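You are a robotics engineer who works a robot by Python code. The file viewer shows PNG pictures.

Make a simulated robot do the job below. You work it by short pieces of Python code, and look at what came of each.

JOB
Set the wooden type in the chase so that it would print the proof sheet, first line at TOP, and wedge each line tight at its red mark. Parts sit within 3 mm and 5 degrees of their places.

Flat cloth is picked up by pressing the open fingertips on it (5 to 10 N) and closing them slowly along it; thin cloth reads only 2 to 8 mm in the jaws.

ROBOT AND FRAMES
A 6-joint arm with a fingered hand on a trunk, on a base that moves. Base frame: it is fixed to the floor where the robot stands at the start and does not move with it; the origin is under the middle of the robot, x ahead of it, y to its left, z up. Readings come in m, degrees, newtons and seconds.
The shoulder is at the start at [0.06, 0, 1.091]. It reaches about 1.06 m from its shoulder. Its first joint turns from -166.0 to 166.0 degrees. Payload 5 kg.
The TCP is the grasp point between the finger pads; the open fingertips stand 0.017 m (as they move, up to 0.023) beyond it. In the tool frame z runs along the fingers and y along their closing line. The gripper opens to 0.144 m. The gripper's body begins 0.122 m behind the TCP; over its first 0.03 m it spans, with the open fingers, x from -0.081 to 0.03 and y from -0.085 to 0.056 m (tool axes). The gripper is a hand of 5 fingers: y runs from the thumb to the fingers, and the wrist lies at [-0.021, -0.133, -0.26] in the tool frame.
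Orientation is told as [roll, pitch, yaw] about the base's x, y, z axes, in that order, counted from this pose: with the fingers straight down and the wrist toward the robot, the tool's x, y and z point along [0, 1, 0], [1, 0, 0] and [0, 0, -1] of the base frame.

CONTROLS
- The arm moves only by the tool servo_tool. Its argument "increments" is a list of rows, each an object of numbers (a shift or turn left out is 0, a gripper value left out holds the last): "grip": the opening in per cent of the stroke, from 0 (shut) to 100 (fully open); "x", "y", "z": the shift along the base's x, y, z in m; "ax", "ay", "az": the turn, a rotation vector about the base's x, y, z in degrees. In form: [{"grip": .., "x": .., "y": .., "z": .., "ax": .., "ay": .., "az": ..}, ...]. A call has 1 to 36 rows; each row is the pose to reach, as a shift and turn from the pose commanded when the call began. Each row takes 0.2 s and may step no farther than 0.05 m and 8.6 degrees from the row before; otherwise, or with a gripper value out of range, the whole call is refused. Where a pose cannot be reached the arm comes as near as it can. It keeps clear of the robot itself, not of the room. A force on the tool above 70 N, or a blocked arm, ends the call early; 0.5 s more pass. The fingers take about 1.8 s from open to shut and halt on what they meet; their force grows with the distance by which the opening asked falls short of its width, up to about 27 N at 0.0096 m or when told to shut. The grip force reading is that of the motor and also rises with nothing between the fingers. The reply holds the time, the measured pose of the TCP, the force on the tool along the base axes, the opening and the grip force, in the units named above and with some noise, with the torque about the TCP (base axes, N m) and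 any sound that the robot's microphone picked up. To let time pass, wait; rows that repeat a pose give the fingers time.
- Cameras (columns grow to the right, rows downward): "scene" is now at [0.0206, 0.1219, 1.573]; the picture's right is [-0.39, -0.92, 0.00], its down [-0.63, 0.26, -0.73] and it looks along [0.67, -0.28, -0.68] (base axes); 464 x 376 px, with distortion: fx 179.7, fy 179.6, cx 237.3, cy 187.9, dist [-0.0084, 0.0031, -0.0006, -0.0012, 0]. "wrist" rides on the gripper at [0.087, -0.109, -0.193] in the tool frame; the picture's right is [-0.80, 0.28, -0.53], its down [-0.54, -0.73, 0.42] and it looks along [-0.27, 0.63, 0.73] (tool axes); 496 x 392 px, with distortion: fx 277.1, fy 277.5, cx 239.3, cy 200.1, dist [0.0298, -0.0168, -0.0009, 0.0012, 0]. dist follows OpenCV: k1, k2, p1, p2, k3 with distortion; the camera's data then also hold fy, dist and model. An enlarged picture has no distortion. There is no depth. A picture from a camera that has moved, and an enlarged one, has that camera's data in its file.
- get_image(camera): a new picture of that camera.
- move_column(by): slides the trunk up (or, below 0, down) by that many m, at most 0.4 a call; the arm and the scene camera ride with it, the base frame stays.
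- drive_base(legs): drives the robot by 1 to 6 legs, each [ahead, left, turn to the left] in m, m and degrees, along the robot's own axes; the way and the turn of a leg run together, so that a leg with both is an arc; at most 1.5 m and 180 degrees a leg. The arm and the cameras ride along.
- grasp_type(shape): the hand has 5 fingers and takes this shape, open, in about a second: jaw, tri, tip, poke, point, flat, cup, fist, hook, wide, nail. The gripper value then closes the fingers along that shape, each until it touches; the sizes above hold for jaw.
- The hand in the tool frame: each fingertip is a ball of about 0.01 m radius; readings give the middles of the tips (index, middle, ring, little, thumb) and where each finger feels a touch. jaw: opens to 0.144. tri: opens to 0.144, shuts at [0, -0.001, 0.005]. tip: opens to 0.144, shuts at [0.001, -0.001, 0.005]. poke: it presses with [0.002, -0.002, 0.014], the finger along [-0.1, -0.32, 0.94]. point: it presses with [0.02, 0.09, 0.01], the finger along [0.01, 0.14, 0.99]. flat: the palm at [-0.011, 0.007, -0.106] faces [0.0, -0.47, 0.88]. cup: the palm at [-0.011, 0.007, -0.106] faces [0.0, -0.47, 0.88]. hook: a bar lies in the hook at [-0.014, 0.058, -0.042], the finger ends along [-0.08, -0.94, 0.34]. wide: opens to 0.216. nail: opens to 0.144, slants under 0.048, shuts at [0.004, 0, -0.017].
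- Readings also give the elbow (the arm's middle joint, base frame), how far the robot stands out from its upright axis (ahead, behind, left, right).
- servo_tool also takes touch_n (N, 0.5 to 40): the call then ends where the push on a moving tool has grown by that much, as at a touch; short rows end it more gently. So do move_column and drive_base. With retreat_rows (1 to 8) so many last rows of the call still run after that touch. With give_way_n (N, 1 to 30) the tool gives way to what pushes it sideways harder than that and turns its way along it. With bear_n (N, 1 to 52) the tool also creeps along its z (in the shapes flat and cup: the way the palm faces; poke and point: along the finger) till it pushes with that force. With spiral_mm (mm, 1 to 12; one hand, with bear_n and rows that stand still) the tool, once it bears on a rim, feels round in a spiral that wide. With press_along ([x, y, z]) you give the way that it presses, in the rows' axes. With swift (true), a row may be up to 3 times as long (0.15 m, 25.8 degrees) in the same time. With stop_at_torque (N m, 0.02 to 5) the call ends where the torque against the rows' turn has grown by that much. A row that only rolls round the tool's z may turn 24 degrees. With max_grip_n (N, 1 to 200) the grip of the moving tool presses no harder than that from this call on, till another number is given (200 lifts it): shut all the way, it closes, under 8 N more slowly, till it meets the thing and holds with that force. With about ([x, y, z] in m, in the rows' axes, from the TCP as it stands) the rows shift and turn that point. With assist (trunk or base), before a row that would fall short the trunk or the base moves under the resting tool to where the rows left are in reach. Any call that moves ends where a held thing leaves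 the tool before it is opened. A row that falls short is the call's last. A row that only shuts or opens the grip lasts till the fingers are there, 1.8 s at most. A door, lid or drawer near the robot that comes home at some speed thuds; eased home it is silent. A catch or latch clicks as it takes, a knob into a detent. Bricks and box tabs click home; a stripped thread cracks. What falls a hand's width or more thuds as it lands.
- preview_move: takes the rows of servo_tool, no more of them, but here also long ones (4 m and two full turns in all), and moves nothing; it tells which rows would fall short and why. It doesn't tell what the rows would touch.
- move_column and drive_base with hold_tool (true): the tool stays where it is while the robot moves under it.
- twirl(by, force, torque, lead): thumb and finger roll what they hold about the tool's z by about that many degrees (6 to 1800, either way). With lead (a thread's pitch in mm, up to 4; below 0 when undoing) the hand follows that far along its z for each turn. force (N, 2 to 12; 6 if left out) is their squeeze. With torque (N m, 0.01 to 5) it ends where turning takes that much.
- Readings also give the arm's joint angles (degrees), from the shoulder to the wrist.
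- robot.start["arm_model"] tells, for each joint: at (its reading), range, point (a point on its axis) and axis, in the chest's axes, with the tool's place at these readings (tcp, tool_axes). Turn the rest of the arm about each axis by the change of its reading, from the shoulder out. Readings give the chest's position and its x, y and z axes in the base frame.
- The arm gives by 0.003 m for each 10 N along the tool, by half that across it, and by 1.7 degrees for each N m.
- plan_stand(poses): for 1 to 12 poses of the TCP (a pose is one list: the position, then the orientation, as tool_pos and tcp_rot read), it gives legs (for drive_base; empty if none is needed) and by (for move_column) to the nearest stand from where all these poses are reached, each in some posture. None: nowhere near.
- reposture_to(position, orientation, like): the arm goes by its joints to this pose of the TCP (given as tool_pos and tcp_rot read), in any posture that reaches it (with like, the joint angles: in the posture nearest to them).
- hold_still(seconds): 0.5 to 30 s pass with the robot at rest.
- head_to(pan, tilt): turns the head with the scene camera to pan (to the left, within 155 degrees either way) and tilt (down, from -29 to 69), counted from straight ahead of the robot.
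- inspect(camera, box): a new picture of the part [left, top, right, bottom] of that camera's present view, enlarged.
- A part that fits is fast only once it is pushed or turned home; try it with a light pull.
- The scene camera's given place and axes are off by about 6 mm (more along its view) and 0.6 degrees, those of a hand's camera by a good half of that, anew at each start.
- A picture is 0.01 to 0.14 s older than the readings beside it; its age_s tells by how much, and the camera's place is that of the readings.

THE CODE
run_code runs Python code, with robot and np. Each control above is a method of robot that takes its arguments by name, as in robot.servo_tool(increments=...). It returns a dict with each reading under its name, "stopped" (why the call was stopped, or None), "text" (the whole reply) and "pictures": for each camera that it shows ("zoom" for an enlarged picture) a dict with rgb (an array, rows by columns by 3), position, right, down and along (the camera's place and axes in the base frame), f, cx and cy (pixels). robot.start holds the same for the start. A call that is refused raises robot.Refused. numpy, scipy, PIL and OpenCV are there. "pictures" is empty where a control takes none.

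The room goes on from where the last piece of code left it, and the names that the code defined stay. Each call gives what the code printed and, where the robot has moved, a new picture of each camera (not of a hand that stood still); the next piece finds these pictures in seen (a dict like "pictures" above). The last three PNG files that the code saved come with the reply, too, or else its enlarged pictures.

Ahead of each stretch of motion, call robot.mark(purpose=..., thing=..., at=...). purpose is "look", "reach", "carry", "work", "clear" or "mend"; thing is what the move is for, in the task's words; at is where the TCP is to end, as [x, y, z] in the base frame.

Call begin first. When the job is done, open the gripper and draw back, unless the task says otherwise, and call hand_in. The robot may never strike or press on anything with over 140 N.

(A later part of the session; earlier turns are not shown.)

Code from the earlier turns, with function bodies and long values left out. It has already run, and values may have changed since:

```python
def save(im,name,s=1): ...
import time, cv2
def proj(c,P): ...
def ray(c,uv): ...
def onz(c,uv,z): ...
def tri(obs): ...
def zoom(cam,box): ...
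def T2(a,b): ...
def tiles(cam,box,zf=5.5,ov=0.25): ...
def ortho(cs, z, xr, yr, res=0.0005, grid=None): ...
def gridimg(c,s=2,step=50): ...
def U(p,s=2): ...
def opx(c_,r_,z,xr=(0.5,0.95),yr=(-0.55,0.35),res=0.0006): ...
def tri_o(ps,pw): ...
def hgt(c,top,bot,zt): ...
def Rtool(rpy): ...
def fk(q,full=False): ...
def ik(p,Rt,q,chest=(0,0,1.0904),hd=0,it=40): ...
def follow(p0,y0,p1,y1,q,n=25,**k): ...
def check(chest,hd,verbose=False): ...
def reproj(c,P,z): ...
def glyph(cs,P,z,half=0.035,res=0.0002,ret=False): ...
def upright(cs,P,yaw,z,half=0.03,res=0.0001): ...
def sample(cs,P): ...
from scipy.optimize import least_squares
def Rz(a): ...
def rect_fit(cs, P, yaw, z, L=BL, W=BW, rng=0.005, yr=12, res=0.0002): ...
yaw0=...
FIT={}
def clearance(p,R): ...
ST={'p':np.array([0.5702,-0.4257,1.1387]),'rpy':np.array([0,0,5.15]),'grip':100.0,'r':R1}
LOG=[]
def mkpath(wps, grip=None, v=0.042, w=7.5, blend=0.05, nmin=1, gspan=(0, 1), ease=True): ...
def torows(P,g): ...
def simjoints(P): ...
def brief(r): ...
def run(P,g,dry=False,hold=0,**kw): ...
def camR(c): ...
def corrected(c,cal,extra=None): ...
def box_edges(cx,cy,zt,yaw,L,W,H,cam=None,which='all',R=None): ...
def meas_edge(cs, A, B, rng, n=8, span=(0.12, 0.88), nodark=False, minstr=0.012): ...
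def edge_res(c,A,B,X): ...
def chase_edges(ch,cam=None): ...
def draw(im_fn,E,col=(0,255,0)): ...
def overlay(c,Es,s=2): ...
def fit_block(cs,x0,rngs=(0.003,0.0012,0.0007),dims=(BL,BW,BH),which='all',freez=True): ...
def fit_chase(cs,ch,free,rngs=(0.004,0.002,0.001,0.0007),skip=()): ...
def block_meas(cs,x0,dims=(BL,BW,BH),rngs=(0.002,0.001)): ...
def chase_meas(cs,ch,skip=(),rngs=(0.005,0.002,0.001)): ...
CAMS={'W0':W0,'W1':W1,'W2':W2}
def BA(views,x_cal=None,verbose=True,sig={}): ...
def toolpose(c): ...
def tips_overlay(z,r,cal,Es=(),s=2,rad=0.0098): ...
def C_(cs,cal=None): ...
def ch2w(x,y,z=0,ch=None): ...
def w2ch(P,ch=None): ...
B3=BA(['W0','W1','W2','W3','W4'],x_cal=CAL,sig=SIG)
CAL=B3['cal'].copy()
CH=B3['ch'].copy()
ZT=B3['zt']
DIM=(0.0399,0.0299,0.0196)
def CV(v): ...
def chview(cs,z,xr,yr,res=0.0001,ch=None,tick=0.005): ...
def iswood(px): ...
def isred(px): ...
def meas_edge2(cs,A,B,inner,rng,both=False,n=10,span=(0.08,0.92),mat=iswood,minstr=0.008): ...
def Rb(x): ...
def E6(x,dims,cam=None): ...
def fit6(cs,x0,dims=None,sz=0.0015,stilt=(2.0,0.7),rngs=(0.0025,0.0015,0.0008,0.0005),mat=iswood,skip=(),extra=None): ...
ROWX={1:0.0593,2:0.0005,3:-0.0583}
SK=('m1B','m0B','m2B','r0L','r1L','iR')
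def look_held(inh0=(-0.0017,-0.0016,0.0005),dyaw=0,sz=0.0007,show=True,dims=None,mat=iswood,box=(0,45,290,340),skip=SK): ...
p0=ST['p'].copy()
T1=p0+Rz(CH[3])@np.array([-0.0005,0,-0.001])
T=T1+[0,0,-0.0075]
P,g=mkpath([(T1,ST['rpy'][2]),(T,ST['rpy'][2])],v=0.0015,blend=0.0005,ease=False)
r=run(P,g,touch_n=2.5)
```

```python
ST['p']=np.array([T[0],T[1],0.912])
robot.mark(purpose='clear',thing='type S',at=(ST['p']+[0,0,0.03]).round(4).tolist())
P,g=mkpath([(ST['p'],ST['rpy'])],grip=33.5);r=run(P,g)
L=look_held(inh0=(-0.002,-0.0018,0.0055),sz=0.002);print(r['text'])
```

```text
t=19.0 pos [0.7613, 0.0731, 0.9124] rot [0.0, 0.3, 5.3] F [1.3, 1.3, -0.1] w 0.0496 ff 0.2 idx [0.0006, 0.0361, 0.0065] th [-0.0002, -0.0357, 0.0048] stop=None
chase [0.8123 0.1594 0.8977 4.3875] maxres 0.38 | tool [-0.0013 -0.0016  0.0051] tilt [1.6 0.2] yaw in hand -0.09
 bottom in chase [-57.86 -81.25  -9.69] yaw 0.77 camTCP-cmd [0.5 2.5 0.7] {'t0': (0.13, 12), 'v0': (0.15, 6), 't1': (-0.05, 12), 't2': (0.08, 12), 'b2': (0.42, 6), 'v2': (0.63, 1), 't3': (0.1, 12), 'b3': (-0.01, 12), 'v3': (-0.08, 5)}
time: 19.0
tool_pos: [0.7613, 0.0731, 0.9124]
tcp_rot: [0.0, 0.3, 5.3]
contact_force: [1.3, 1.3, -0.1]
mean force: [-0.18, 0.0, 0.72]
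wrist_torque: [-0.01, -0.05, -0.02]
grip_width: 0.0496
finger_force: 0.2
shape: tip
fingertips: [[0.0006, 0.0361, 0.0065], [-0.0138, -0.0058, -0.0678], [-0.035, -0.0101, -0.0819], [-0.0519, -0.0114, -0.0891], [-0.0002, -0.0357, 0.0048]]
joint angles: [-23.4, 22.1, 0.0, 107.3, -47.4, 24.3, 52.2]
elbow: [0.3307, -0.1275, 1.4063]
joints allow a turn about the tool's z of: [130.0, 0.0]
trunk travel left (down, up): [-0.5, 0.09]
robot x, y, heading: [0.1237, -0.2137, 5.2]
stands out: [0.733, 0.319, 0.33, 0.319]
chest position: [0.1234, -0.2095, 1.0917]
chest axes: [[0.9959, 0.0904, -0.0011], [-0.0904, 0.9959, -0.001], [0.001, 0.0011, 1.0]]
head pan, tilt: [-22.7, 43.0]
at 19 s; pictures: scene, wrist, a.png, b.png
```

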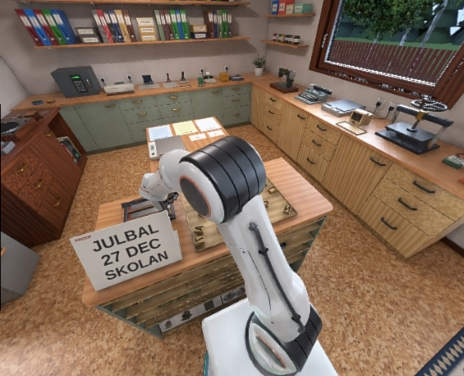

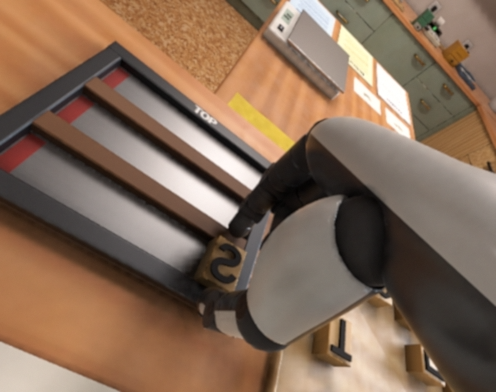

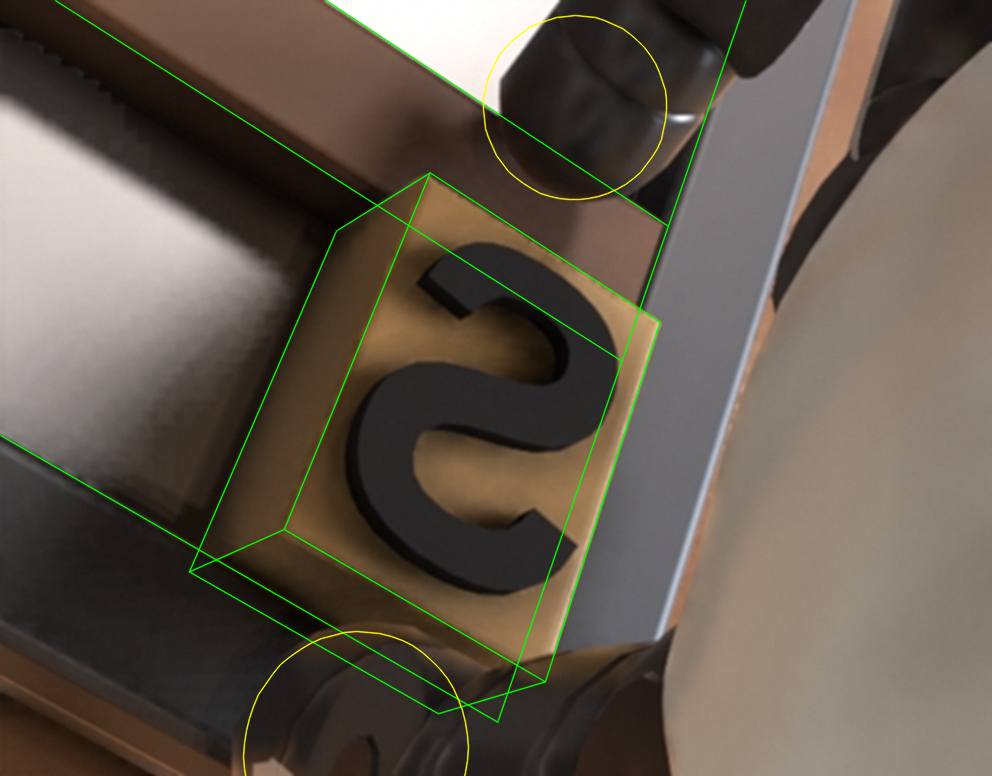

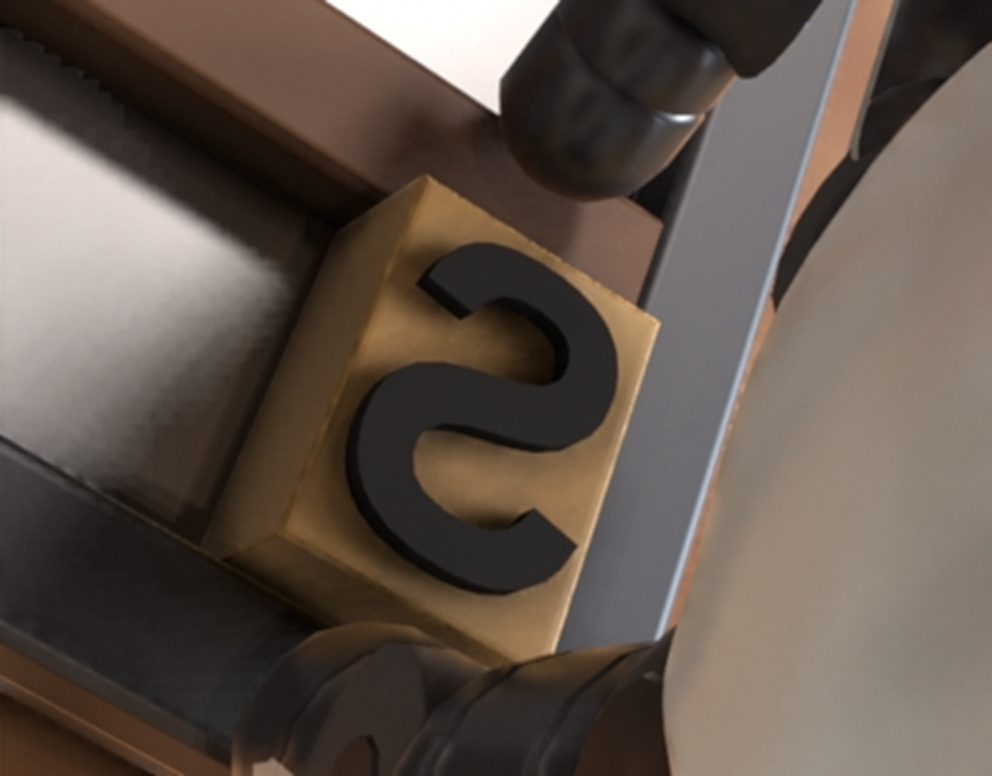

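```python
TRAY={}
for n in yaw0:
    xs=[]
    for v in ['W0','W1']:
        if (v,n) in FIT and (v,n) not in [('W0','C'),('W0','E')]:
            Q,y,s=FIT[v,n];cs=CV(v);Q=onz(corrected(CAMS[v],CAL,B3['extra'][v]),proj(CAMS[v],Q),ZT)
            x,rs=fit6(cs,[*Q,y],sz=0.00005,stilt=(0.05,0.05),rngs=(0.002,0.001,0.0006));xs.append(x[[0,1,3]])
    TRAY[n]=np.mean(xs,0);print(n,TRAY[n],np.ptp(xs,axis=0))
def run(P,g,dry=False,hold=0,quiet=False,**kw):
    if hold: P=np.vstack([P]+[P[-1:]]*hold);g=np.r_[g,[g[-1]]*hold]
    cl=min(clearance(k[:3],Rtool(k[3:])) for k in P)
    if dry:
        qs,em=simjoints(P)
        print('rows',len(P),'clear %.3f'%cl,'ikerr %.4f'%em,'maxstep',np.abs(np.diff(qs,axis=0)).max(0).round(0),'end',qs[-1].round(0),'min j6',qs[:,5].min().round(0))
        t=robot.preview_move(increments=torows(P[:36],g[:36]))['text'].split('\nfingertips')[0];print(t)
        return cl>0.015 and em<0.002 and 'every row' in t
    assert cl>0.012,cl
    for i in range(0,len(P),36):
        Q=P[i:i+36];r=robot.servo_tool(increments=torows(Q,g[i:i+36]),**kw);ST['r']=r
        if r['stopped']:
            import re
            m=re.search(r'row (\d+)',r['stopped']);j=min(int(m.group(1)),len(Q))-1 if m else len(Q)-1
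            K=np.vstack([np.r_[ST['p'],ST['rpy']],Q[:j+1]]);s=np.linspace(max(0,j-2),j+1,61)
            D=np.stack([np.interp(s,np.arange(len(K)),K[:,k]) for k in range(6)],1)
            k=D[np.linalg.norm(D[:,:3]-np.array(r['tool_pos']),axis=1).argmin()]
            ST['p']=k[:3].copy();ST['rpy']=k[3:].copy();ST['grip']=g[i+j];break
        ST['p']=Q[-1][:3].copy();ST['rpy']=Q[-1][3:].copy();ST['grip']=g[i:i+36][-1]
    if not quiet or r['stopped']: print(brief(r))
    LOG.append((ST['p'].copy(),ST['rpy'].copy(),ST['grip'],{k:v for k,v in r.items() if k!='pictures'}))
    return r
ZH=0.934
def reach_path(n,yaw=None,grip=32,via=None,zc=0.965):
    x,y,yw=TRAY[n];yw=yw if yaw is None else yaw
    p=ST['p'];y0=ST['rpy'][2];T=np.array([x,y,ZH])
    w=[(np.array([p[0],p[1],zc]),y0)]
    if via: w+=via
    w+=[(np.array([x,y,zc]),yw),(T,yw)]
    return mkpath(w,grip=grip,blend=0.03,gspan=(0.3,0.7))
P,g=reach_path('K',via=[(np.array([0.70,-0.10,0.965]),-70)])
run(P,g,dry=True);print(P.round(3))
```

```text
J [   0.8194   -0.2734 -172.4785] [0.0003 0.0001 0.235 ]
U [   0.7024   -0.0896 -138.746 ] [0. 0. 0.]
L1 [  0.8099  -0.2092 -87.5323] [0.0002 0.     0.3931]
B [  0.804   -0.4413 -80.0933] [0. 0. 0.]
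A1 [ 0.6204 -0.0581 68.6219] [0. 0. 0.]
L2 [   0.6527   -0.2656 -131.1955] [0.0002 0.     0.1322]
2 [   0.6692   -0.3952 -127.2875] [0.0001 0.0001 0.2935]
7 [ 0.5659 -0.0504 83.3583] [0. 0. 0.]
D [ 0.9007 -0.4568 60.5842] [0. 0. 0.]
E [ 0.7632 -0.3075 36.7081] [0. 0. 0.]
C [ 0.8698 -0.3638 80.472 ] [0. 0. 0.]
S [ 0.8611 -0.0517 55.505 ] [0.0002 0.0007 1.3852]
K [   0.5936   -0.15   -167.2439] [0. 0. 0.]
O [  0.7338  -0.1665 -62.5601] [0.     0.0001 0.4023]
L3 [  0.744   -0.4726 105.3279] [0. 0. 0.]
A2 [  0.7931  -0.3721 -91.7378] [0. 0. 0.]
N [  0.5964  -0.4801 -44.173 ] [0. 0. 0.]
G [ 0.8597 -0.1201  8.7277] [0.0015 0.0005 0.3286]
R [  0.8658  -0.1834 183.1326] [0.0002 0.0005 1.509 ]
5 [  0.8711  -0.2477 186.1651] [0.0002 0.0003 1.1063]
T [  0.7674  -0.0633 184.3488] [0.0005 0.0002 0.6319]
_ [ 0.665  -0.1953 41.3498] [0.    0.    0.399]
rows 27 clear 0.028 ikerr 0.0000 maxstep [2. 3. 0. 2. 6. 5. 8.] end [ -6.  25.   0.  99. -38. 113. 142.] min j6 24.0
every row is in reach
[[   0.762    0.072    0.926    0.       0.       5.3  ]
 [   0.76     0.067    0.956    0.       0.       3.036]
 [   0.754    0.051    0.965    0.       0.      -4.232]
 [   0.748    0.034    0.965    0.       0.     -11.499]
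 [   0.742    0.017    0.965    0.       0.     -18.766]
 [   0.736    0.001    0.965    0.       0.     -26.034]
 [   0.73    -0.016    0.965    0.       0.     -33.301]
 [   0.724   -0.033    0.965    0.       0.     -40.568]
 [   0.718   -0.049    0.965    0.       0.     -47.835]
 [   0.712   -0.066    0.965    0.       0.     -55.103]
 [   0.706   -0.081    0.965    0.       0.     -62.37 ]
 [   0.699   -0.092    0.965    0.       0.     -69.637]
 [   0.692   -0.1      0.965    0.       0.     -76.904]
 [   0.684   -0.106    0.965    0.       0.     -84.172]
 [   0.677   -0.111    0.965    0.       0.     -91.439]
 [   0.669   -0.115    0.965    0.       0.     -98.706]
 [   0.661   -0.118    0.965    0.       0.    -105.974]
 [   0.653   -0.122    0.965    0.       0.    -113.241]
 [   0.645   -0.126    0.965    0.       0.    -120.508]
 [   0.637   -0.13     0.965    0.       0.    -127.775]
 [   0.629   -0.133    0.965    0.       0.    -135.043]
 [   0.621   -0.137    0.965    0.       0.    -142.31 ]
 [   0.613   -0.141    0.965    0.       0.    -149.577]
 [   0.605   -0.145    0.963    0.       0.    -156.845]
 [   0.597   -0.148    0.959    0.       0.    -164.112]
 [   0.594   -0.15     0.944    0.       0.    -167.244]
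 [   0.594   -0.15     0.934    0.       0.    -167.244]]
at 19 s; pictures: scene, wrist
```

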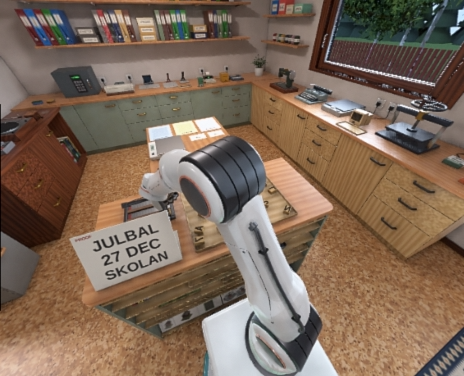

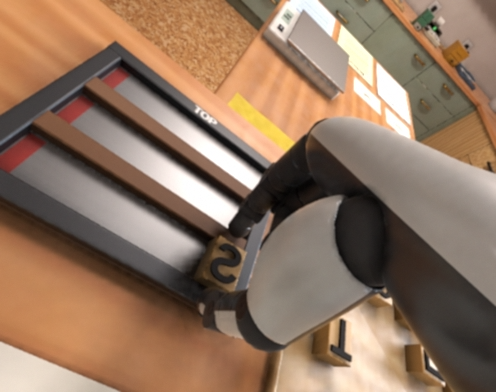

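```python
def lift(dz=0.028,**kw):
    P,g=mkpath([(ST['p']+[0,0,dz],ST['rpy'])],v=0.02,ease=False);return run(P,g,quiet=True,**kw)
def reach_path(n,yaw=None,grip=None,via=None,zc=0.965,dxy=(0,0)):
    x,y,yw=TRAY[n];yw=yw if yaw is None else yaw;x+=dxy[0];y+=dxy[1]
    w=list(via) if via else []
    w+=[(np.array([x,y,zc]),yw),(np.array([x,y,ZH]),yw)]
    return mkpath(w,grip=grip,blend=0.03,gspan=(0.3,0.7))
def look_tray(n,show=True,dims=None,zt=None,mat=iswood,x0=None):
    dims=DIM if dims is None else dims;zt=ZT if zt is None else zt
    x0=np.array([TRAY[n][0],TRAY[n][1],zt,TRAY[n][2]]) if x0 is None else np.array(x0)
    w=robot.get_image(camera='wrist')['pictures']['wrist'];uv=proj(corrected(w,CAL),x0[:3]-[0,0,0.008])
    z=zoom('wrist',[uv[0]-45,uv[1]-42,uv[0]+45,uv[1]+42]);pt,Rt=toolpose(z)
    x,rs=fit6(C_([z]),x0,sz=0.0008,stilt=(0.15,0.15),rngs=(0.004,0.0025,0.0015,0.0008,0.0005),dims=dims,mat=mat)
    ty=np.degrees(np.arctan2(Rt[1,1],Rt[0,1]));dy=(x[3]-ty+45)%90-45
    print(n,'seen',x[:4],'d(mm)',((x[:3]-x0[:3])*1e3).round(1),'in tool',Rt.T@(x[:3]-pt),'dyaw %.2f'%dy,'camTCP-cmd',((pt-ST['p'])*1e3).round(1),rs)
    if show: save(tips_overlay(z,ST['r'],CAL,[E6(x,dims,z['position'])]),'a.png')
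    return dict(x=x,pt=pt,Rt=Rt,dy=dy,z=z)
lift()
robot.mark(purpose='reach',thing='type K',at=[0.594,-0.150,0.909])
P,g=reach_path('K',via=[(np.array([0.70,-0.10,0.965]),-70)])
r=run(P,g);LT=look_tray('K')
```

```text
t=25.4 pos [0.5943, -0.1481, 0.9345] rot [0.1, 0.0, -167.3] F [0.0, -0.1, -0.8] w 0.0491 ff 0.2 idx [0.0006, 0.0361, 0.0065] th [-0.0002, -0.0357, 0.0048] stop=None
K seen [   0.596    -0.1501    0.9094 -166.6896] d(mm) [ 2.4 -0.1  1. ] in tool [ 0.0009 -0.002   0.0259] dyaw 0.63 camTCP-cmd [0.3 0.4 1.3] {'t0': (-0.0, 12), 'v0': (0.09, 6), 't1': (-0.17, 10), 't2': (-0.02, 6), 'b2': (-0.01, 8), 't3': (-0.11, 12), 'b3': (-0.27, 8), 'v3': (0.04, 6)}
at 25 s; pictures: scene, wrist, a.png
```

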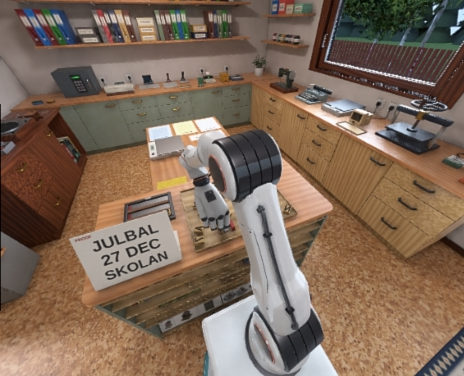

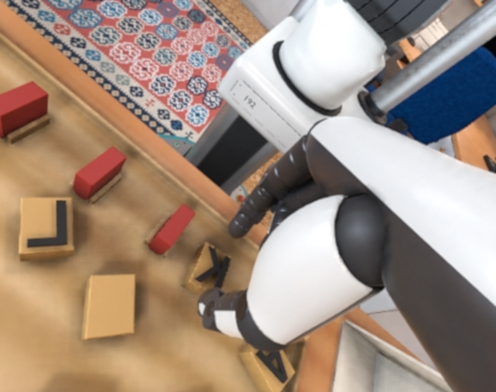

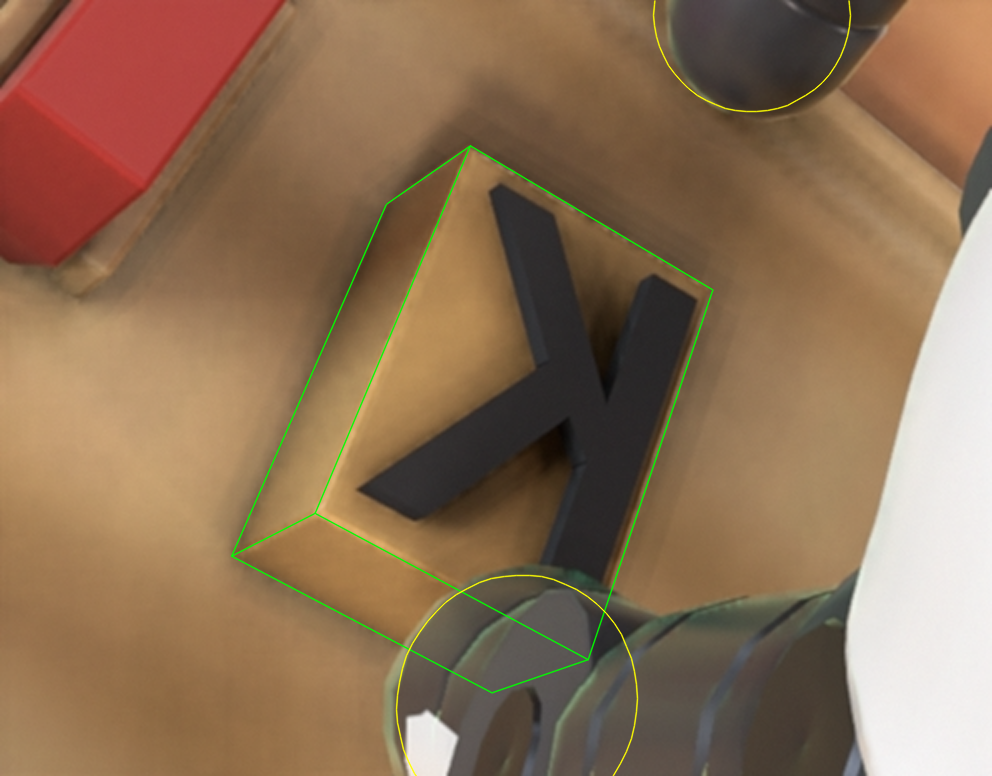

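```python
from matplotlib.path import Path as MPath
```

```text
Traceback (most recent call last):
  File "code39", line 1, in <module>
    from matplotlib.path import Path as MPath
ModuleNotFoundError: No module named 'matplotlib'
at 25 s; pictures: none, as the robot has not moved
```

```python
HANDPOLY=np.array([(192,282),(212,243),(236,205),(298,122),(330,108),(500,165),(500,400),(395,400),(290,360),(250,358),(194,328)],np.float32)
PLACED={}   # name -> (row, chase y of the middle, dims)
def placed_boxes():
    return [(np.array([ROWX[rw]-d[0]/2-.001,y-d[1]/2-.001,-0.01]),np.array([ROWX[rw]+d[0]/2+.001,y+d[1]/2+.001,-0.01+d[2]+0.003])) for rw,y,d in PLACED.values()]
def hidden(P,w,ch):
    uv=proj(w,P)
    if cv2.pointPolygonTest(HANDPOLY,(float(uv[0]),float(uv[1])),True)>-3: return True
    a=w2ch(P,ch);b=w2ch(w['position'],ch);d=b-a;a=a+d/np.linalg.norm(d)*0.002
    for lo,hi in placed_boxes():
        t0=(lo-a)/d;t1=(hi-a)/d
        if max(np.minimum(t0,t1).max(),0)<np.maximum(t0,t1).min(): return True
    return False
def fit_chase2(cs,w,ch,rngs=(0.003,0.0015,0.0008,0.0006),skip=('m1B','m0B','m2B','r0L','r1L'),sz=0.001):
    ch=np.array(ch,float);c=cs[0];z0=ch[2];y0=ch[3]
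    for rg in rngs:
        E=chase_edges(ch);M={}
        for k in E:
            if k in skip: continue
            A,B=E[k];n=20 if np.linalg.norm(A-B)>0.1 else 4
            ss=[s for s in np.linspace(0.06 if n>4 else 0.15,0.94 if n>4 else 0.85,n) if not hidden(A+(B-A)*s,w,ch)]
            m=[meas_edge(cs,A+(B-A)*(s-0.5/n),A+(B-A)*(s+0.5/n),rg,n=1,span=(0.5,0.5)) for s in ss]
            if m: M[k]=np.vstack(m)
        def f(y):
            z=ch.copy();z[:4]=y;E=chase_edges(z);e=np.concatenate([edge_res(c,*E[k],M[k]) for k in M]);sc=max(0.15,rg*200)
            return np.r_[np.sign(e)*np.sqrt(np.log1p((e/sc)**2))*0.6,(y[2]-z0)/sz,(y[3]-y0)/0.2]
        ch[:4]=least_squares(f,ch[:4],x_scale=[1e-3]*3+[1]).x
    E=chase_edges(ch)
    return ch,{k:(round(float(np.median(edge_res(c,*E[k],M[k]))),2),len(M[k])) for k in M if len(M[k])}
INH=np.array([-0.001,-0.0018,0.0002])
def look_held(inh0=None,dyaw=0,sz=0.0006,show=True,dims=None,mat=iswood,verbose=False,skip=(),stilt=(1.2,0.5)):
    inh0=INH if inh0 is None else inh0
    w=corrected(robot.get_image(camera='wrist')['pictures']['wrist'],CAL)
    C=proj(w,np.array([ch2w(a,b) for a in(-0.097,0.097) for b in (-0.115,0.115)]))
    box=[max(0,C[:,0].min()-5),max(0,C[:,1].min()-5),min(330,C[:,0].max()+5),min(392,C[:,1].max()+5)]
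    ts=tiles('wrist',box,zf=3.2);z=zoom('wrist',[185,215,270,305]);pt,Rt=toolpose(z)
    c,rc=fit_chase2(C_(ts),w,CH)
    ty=np.degrees(np.arctan2(Rt[1,1],Rt[0,1]));ty=(ty-CH[3]+45)%90-45+CH[3]
    dims=DIM if dims is None else dims
    x,rs=fit6(C_([z]),[*(pt+Rt@np.array(inh0)),ty+dyaw],sz=sz,dims=dims,mat=mat,skip=skip,stilt=stilt)
    b=w2ch(x[:3]-Rb(x)@[0,0,dims[2]],c)
    print('chase d',((c-CH)[:3]*1e3).round(1),'%.2f'%(c-CH)[3],'n',sum(v[1] for v in rc.values()),'maxres',max(abs(v[0]) for v in rc.values()),'| tool',(Rt.T@(x[:3]-pt)*1e3).round(1),'tilt',x[4:].round(1),'yaw in hand %.2f'%(x[3]-ty))
    print('  bottom in chase',(b*1e3).round(2),'yaw %.2f'%(x[3]-c[3]),'res',{k:v for k,v in rs.items() if verbose or abs(v[0])>0.3})
    if verbose: print(rc)
    if show:
        a=tips_overlay(z,ST['r'],CAL,[E6(x,dims,z['position']),chase_edges(c)]);save(np.hstack([a[:,120:820],(255*(gridimg(z)[:,120:820]/255.)**0.75)]),'a.png')
    return dict(c=c,x=x,b=b,yaw=x[3]-c[3],pt=pt,Rt=Rt,z=z,ts=ts,inh=Rt.T@(x[:3]-pt),dyaw=x[3]-ty,w=w)
def descend_grasp(LT,inh=None,grip=22,N=6):
    inh=INH if inh is None else inh
    d=LT['x'][:3]-(LT['pt']+LT['Rt']@inh);T=ST['p']+d;yw=ST['rpy'][2]+LT['dy']
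    P,g=mkpath([(T+[0,0,0.014],yw),(T,yw)],v=0.011,blend=0.004);r=run(P,g,quiet=True)
    print('down at',T,'F',r['contact_force'])
    P,g=mkpath([(ST['p'],ST['rpy'])],grip=grip);r=run(P,g,hold=1,max_grip_n=N);print('touch',r.get('touch'))
    return r
def slot(k): return -0.0975+0.015+0.0301*(k-1)+0.0003
def carry_path(row,k,via=(),gap=0.004,h=0.004,inh=None,yaw=None,zc=0.955,y=None,H=None):
    inh=INH if inh is None else inh;yaw=CH[3] if yaw is None else yaw;y=slot(k) if y is None else y;H=DIM[2] if H is None else H
    T=ch2w(ROWX[row],y+gap,h+H)-Rtool([0,0,yaw])@inh+np.array([0,-0.0012,0.0005])
    p=ST['p'];w=[(np.array([p[0],p[1],zc]),ST['rpy'][2])]+list(via)+[(np.array([T[0],T[1],zc]),yaw),(T,yaw)]
    return mkpath(w,blend=0.022)+(T,)
PLACED['S']=(3,-0.0818,DIM)
r=descend_grasp(LT)
P,g,T=carry_path(3,2,via=[(np.array([0.72,-0.09,0.96]),-65)])
ok=run(P,g,dry=True)
z=zoom('wrist',[185,215,270,305]);save(gridimg(z),'a.png')
```

```text
down at [ 0.5942 -0.1518  0.9083] F [0.6, -0.8, -0.1]
t=28.1 pos [0.5931, -0.1509, 0.9099] rot [0.0, -0.1, -166.8] F [0.8, -0.1, -0.1] w 0.0360 ff 6.1 idx [0.0009, 0.0283, 0.0056] th [0.0003, -0.0281, 0.004] stop=None
touch [[0.0005, 0.0205, 0.0053], None, None, None, [0.0001, -0.0193, 0.0037]]
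rows 27 clear 0.024 ikerr 0.0000 maxstep [2. 2. 0. 2. 5. 5. 8.] end [-27.  23.   0. 104. -49.  28.  55.] min j6 28.0
every row is in reach
at 28 s; pictures: scene, wrist, a.png
```

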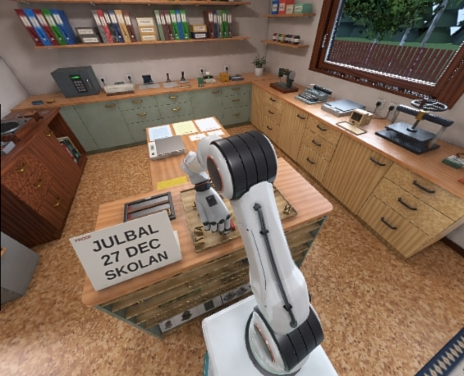

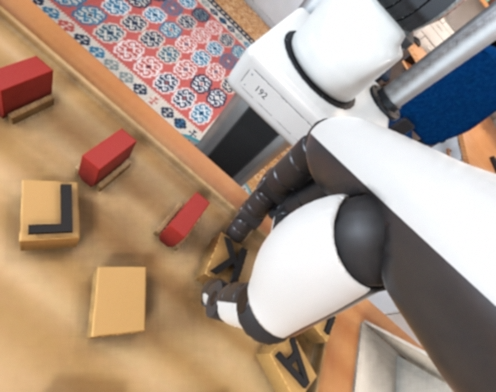

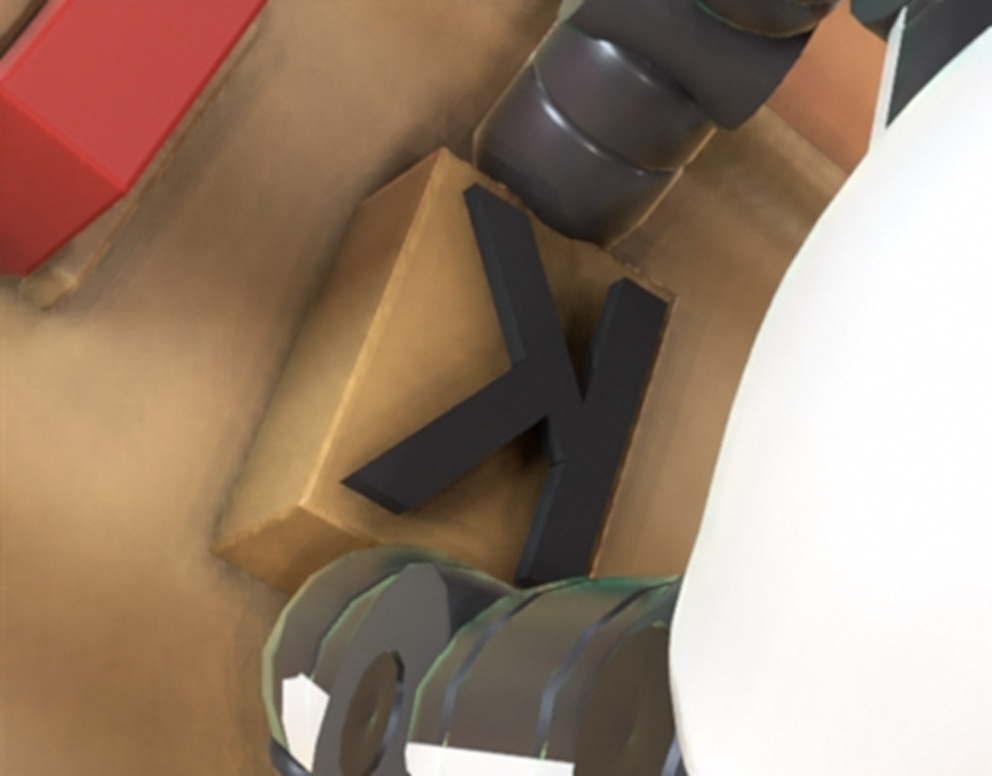

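```python
robot.mark(purpose='carry',thing='type K',at=(T-[0,0,0.008]).round(4).tolist())
r=run(P,g);L=look_held(verbose=True)
```

```text
t=34.1 pos [0.7581, 0.1052, 0.9215] rot [0.1, -0.1, 4.5] F [-0.7, -0.3, -0.8] w 0.0360 ff 6.2 idx [0.0008, 0.0275, 0.0056] th [0.0, -0.0285, 0.0037] stop=None
chase d [-0.1  0.9  0.8] -0.02 n 144 maxres 0.27 | tool [-0.3 -1.3  0.4] tilt [0.5 0.1] yaw in hand -0.16
  bottom in chase [-59.12 -48.39   4.84] yaw -0.00 res {'t0': (-0.0, 11), 'v0': (-0.07, 6), 't2': (-0.08, 3), 'b2': (0.04, 4), 't3': (0.32, 12), 'b3': (-0.04, 12), 'v3': (0.39, 5)}
{'r0a': (-0.03, 15), 'r0b': (-0.18, 15), 'r1a': (-0.08, 14), 'r1b': (0.02, 14), 'oT': (0.2, 16), 'oL': (0.07, 20), 'iB': (0.05, 14), 'm0R': (-0.02, 4), 'm0L': (-0.27, 4), 'm0T': (0.13, 4), 'm1R': (0.02, 4), 'm1L': (-0.21, 4), 'm1T': (0.05, 4), 'm2R': (0.03, 4), 'm2L': (-0.22, 4), 'm2T': (0.01, 4)}
at 34 s; pictures: scene, wrist, a.png
```

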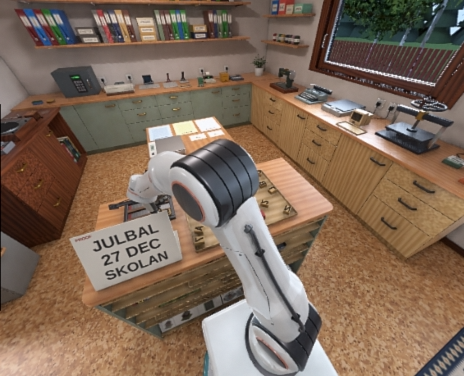

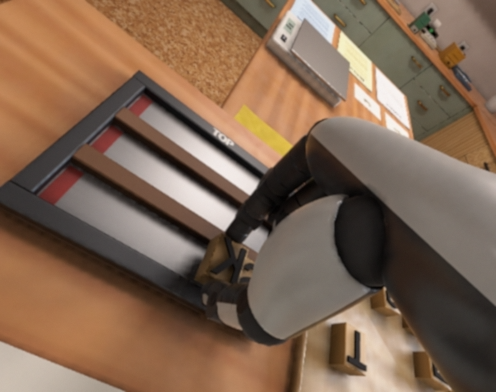

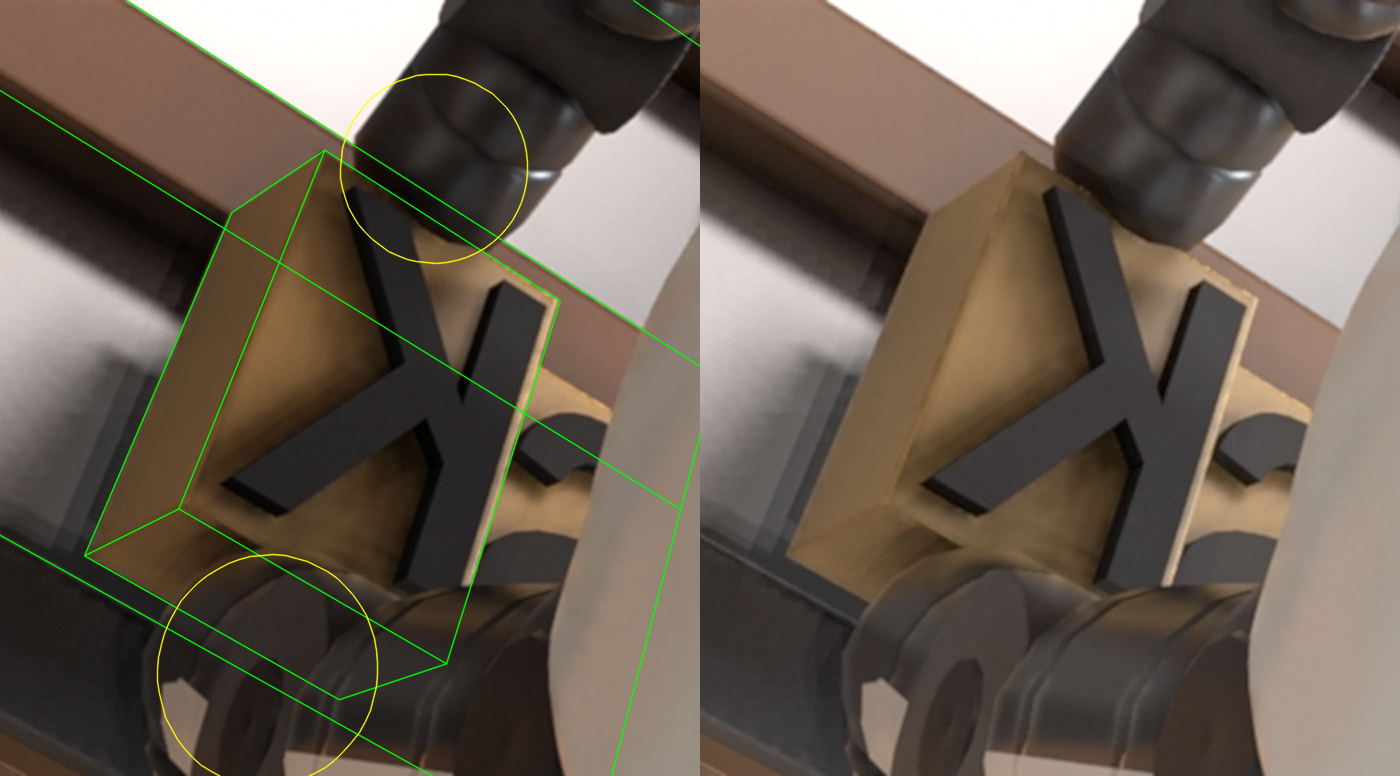

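```python
def iswood(px): return (px[0]-px[2])/(px[0]+px[2]+10)>0.15 and (px[1]-px[2])>0.38*(px[0]-px[2])
ROWX={1:0.0594,2:0.0006,3:-0.0582}
def nudge(L,row,y,h,v=0.004,then=None,**kw):
    d=np.array([ROWX[row],y,h])-L['b'];T=ST['p']+Rz(CH[3])@d;yw=ST['rpy'][2]-L['yaw']
    w=[(T,yw)]
    if then is not None: w.append((T+Rz(CH[3])@np.array(then),yw))
    P,g=mkpath(w,v=v,ease=False,blend=0.0005);print('nudge',(d*1e3).round(1),'%.1f'%-L['yaw'],then)
    return run(P,g,**kw)
r=nudge(L,3,slot(2)+0.0009,0.0015);L=look_held(inh0=L['inh'],dyaw=L['dyaw'],mat=iswood,verbose=True)
```

```text
nudge [ 0.9 -2.8 -3.3] 0.0 None
t=34.8 pos [0.7602, 0.1022, 0.9161] rot [0.1, 0.0, 4.5] F [-1.2, -0.2, 0.0] w 0.0360 ff 6.2 idx [0.0008, 0.0275, 0.0056] th [0.0, -0.0285, 0.0037] stop=None
chase d [ 0.1 -0.7  0.6] 0.04 n 143 maxres 0.24 | tool [-0.5 -1.2  0.6] tilt [0.8 0.1] yaw in hand 0.17
  bottom in chase [-57.89 -51.5    0.3 ] yaw 0.23 res {'t0': (0.02, 10), 'v0': (-0.1, 6), 't1': (0.0, 9), 't2': (-0.0, 3), 'b2': (0.05, 4), 't3': (0.19, 12), 'b3': (-0.03, 12), 'v3': (0.37, 6)}
{'r0a': (0.03, 15), 'r0b': (-0.14, 15), 'r1a': (-0.06, 14), 'r1b': (0.02, 14), 'oT': (0.21, 16), 'oL': (0.08, 19), 'iB': (0.04, 14), 'm0R': (0.02, 4), 'm0L': (-0.22, 4), 'm0T': (0.07, 4), 'm1R': (-0.01, 4), 'm1L': (-0.24, 4), 'm1T': (0.04, 4), 'm2R': (-0.0, 4), 'm2L': (-0.24, 4), 'm2T': (-0.01, 4)}
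at 35 s; pictures: scene, wrist, a.png
```

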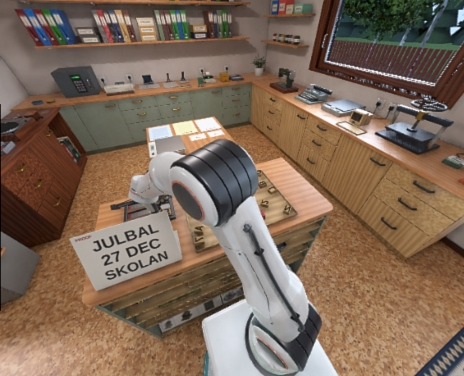

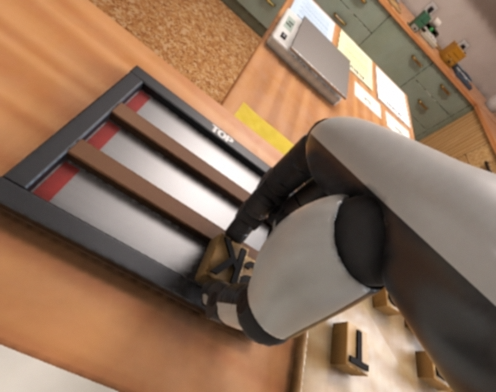

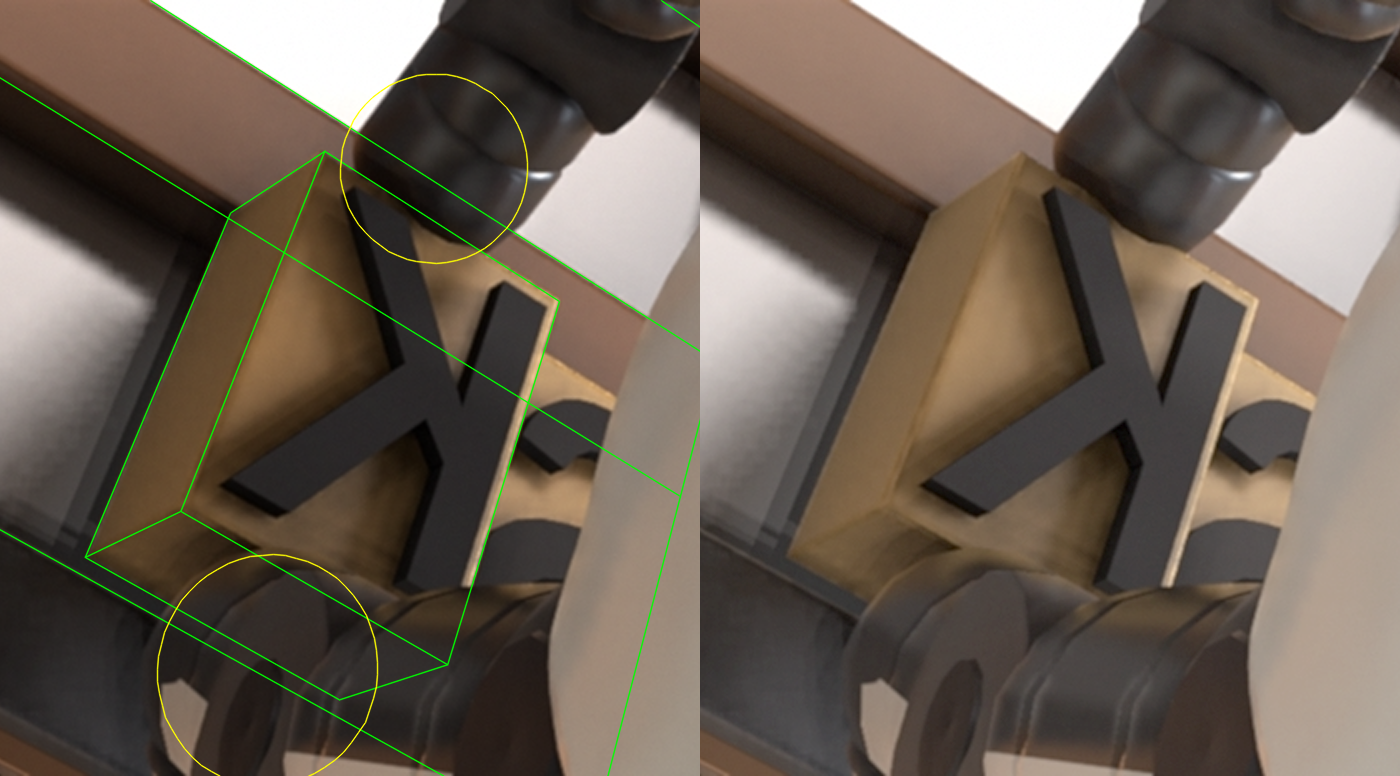

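```python
r=nudge(L,3,slot(2)+0.0002,-0.0037,v=0.002,touch_n=4);L=look_held(inh0=L['inh'],dyaw=L['dyaw'],mat=iswood)
def release(grip=33,dz=0.028):
    robot.mark(purpose='clear',thing=CUR,at=(ST['p']+[0,0,dz]).round(4).tolist())
    P=np.array([np.r_[ST['p'],ST['rpy']],np.r_[ST['p']+[0,0,dz*0.35],ST['rpy']],np.r_[ST['p']+[0,0,dz],ST['rpy']]]);g=np.full(3,float(grip))
    return run(P,g)
def look_seated(n,row,k,y=None,dims=None,mat=None):
    dims=DIM if dims is None else dims;y=slot(k) if y is None else y
    w=corrected(robot.get_image(camera='wrist')['pictures']['wrist'],CAL)
    C=proj(w,np.array([ch2w(a,b) for a in(-0.097,0.097) for b in (-0.115,0.115)]))
    box=[max(0,C[:,0].min()-5),max(0,C[:,1].min()-5),min(330,C[:,0].max()+5),min(392,C[:,1].max()+5)]
    ts=C_(tiles('wrist',box,zf=3.2));PLACED[n]=(row,y,dims)
    c,rc=fit_chase2(ts,w,CH);P0=ch2w(ROWX[row],y,dims[2]-0.0097,c);uv=proj(w,P0)
    z=zoom('wrist',[uv[0]-50,uv[1]-45,uv[0]+50,uv[1]+45])
    x,rs=fit6(C_([z]),[*P0,c[3]],sz=0.0004,stilt=(0.2,0.2),skip=('b2',),dims=dims,mat=iswood if mat is None else mat,rngs=(0.002,0.001,0.0006))
    b=w2ch(x[:3],c);PLACED[n]=(row,b[1],dims)
    print(n,'seated top',(b*1e3).round(2),'slot %.1f'%(y*1e3),'yaw %.1f'%(x[3]-c[3]),rs)
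    save(overlay(corrected(z,CAL),[E6(x,dims,z['position'])]),'b.png')
CUR='type K'
if L['b'][2]<-0.002 and abs(L['x'][5])<2:
    r=release();look_seated('K',3,2)
```

```text
nudge [-0.3 -0.4 -4. ] -0.2 None
t=36.3 pos [0.7604, 0.1041, 0.9126] rot [-0.1, 0.1, 4.2] F [0.1, -0.1, -0.9] w 0.0359 ff 6.3 idx [0.0008, 0.0275, 0.0056] th [0.0, -0.0285, 0.0037] stop=None
chase d [0.5 0.5 0.4] 0.06 n 142 maxres 0.28 | tool [-0.5 -1.4  0.6] tilt [ 0.9 -0.1] yaw in hand 0.29
  bottom in chase [-58.3  -50.43  -3.62] yaw 0.04 res {}
t=38.3 pos [0.7578, 0.1037, 0.9418] rot [0.0, 0.0, 4.2] F [-0.6, 0.3, -0.6] w 0.0469 ff 0.0 idx [0.0002, 0.0345, 0.0066] th [-0.0003, -0.0349, 0.0037] stop=None
K seated top [-58.26 -50.31  10.11] slot -52.1 yaw 0.2 {'t0': (0.0, 12), 'v0': (0.13, 6), 't1': (-0.15, 10), 't2': (-0.12, 7), 't3': (0.13, 12), 'b3': (-0.04, 12), 'v3': (-0.08, 5)}
at 38 s; pictures: scene, wrist, a.png, b.png
```

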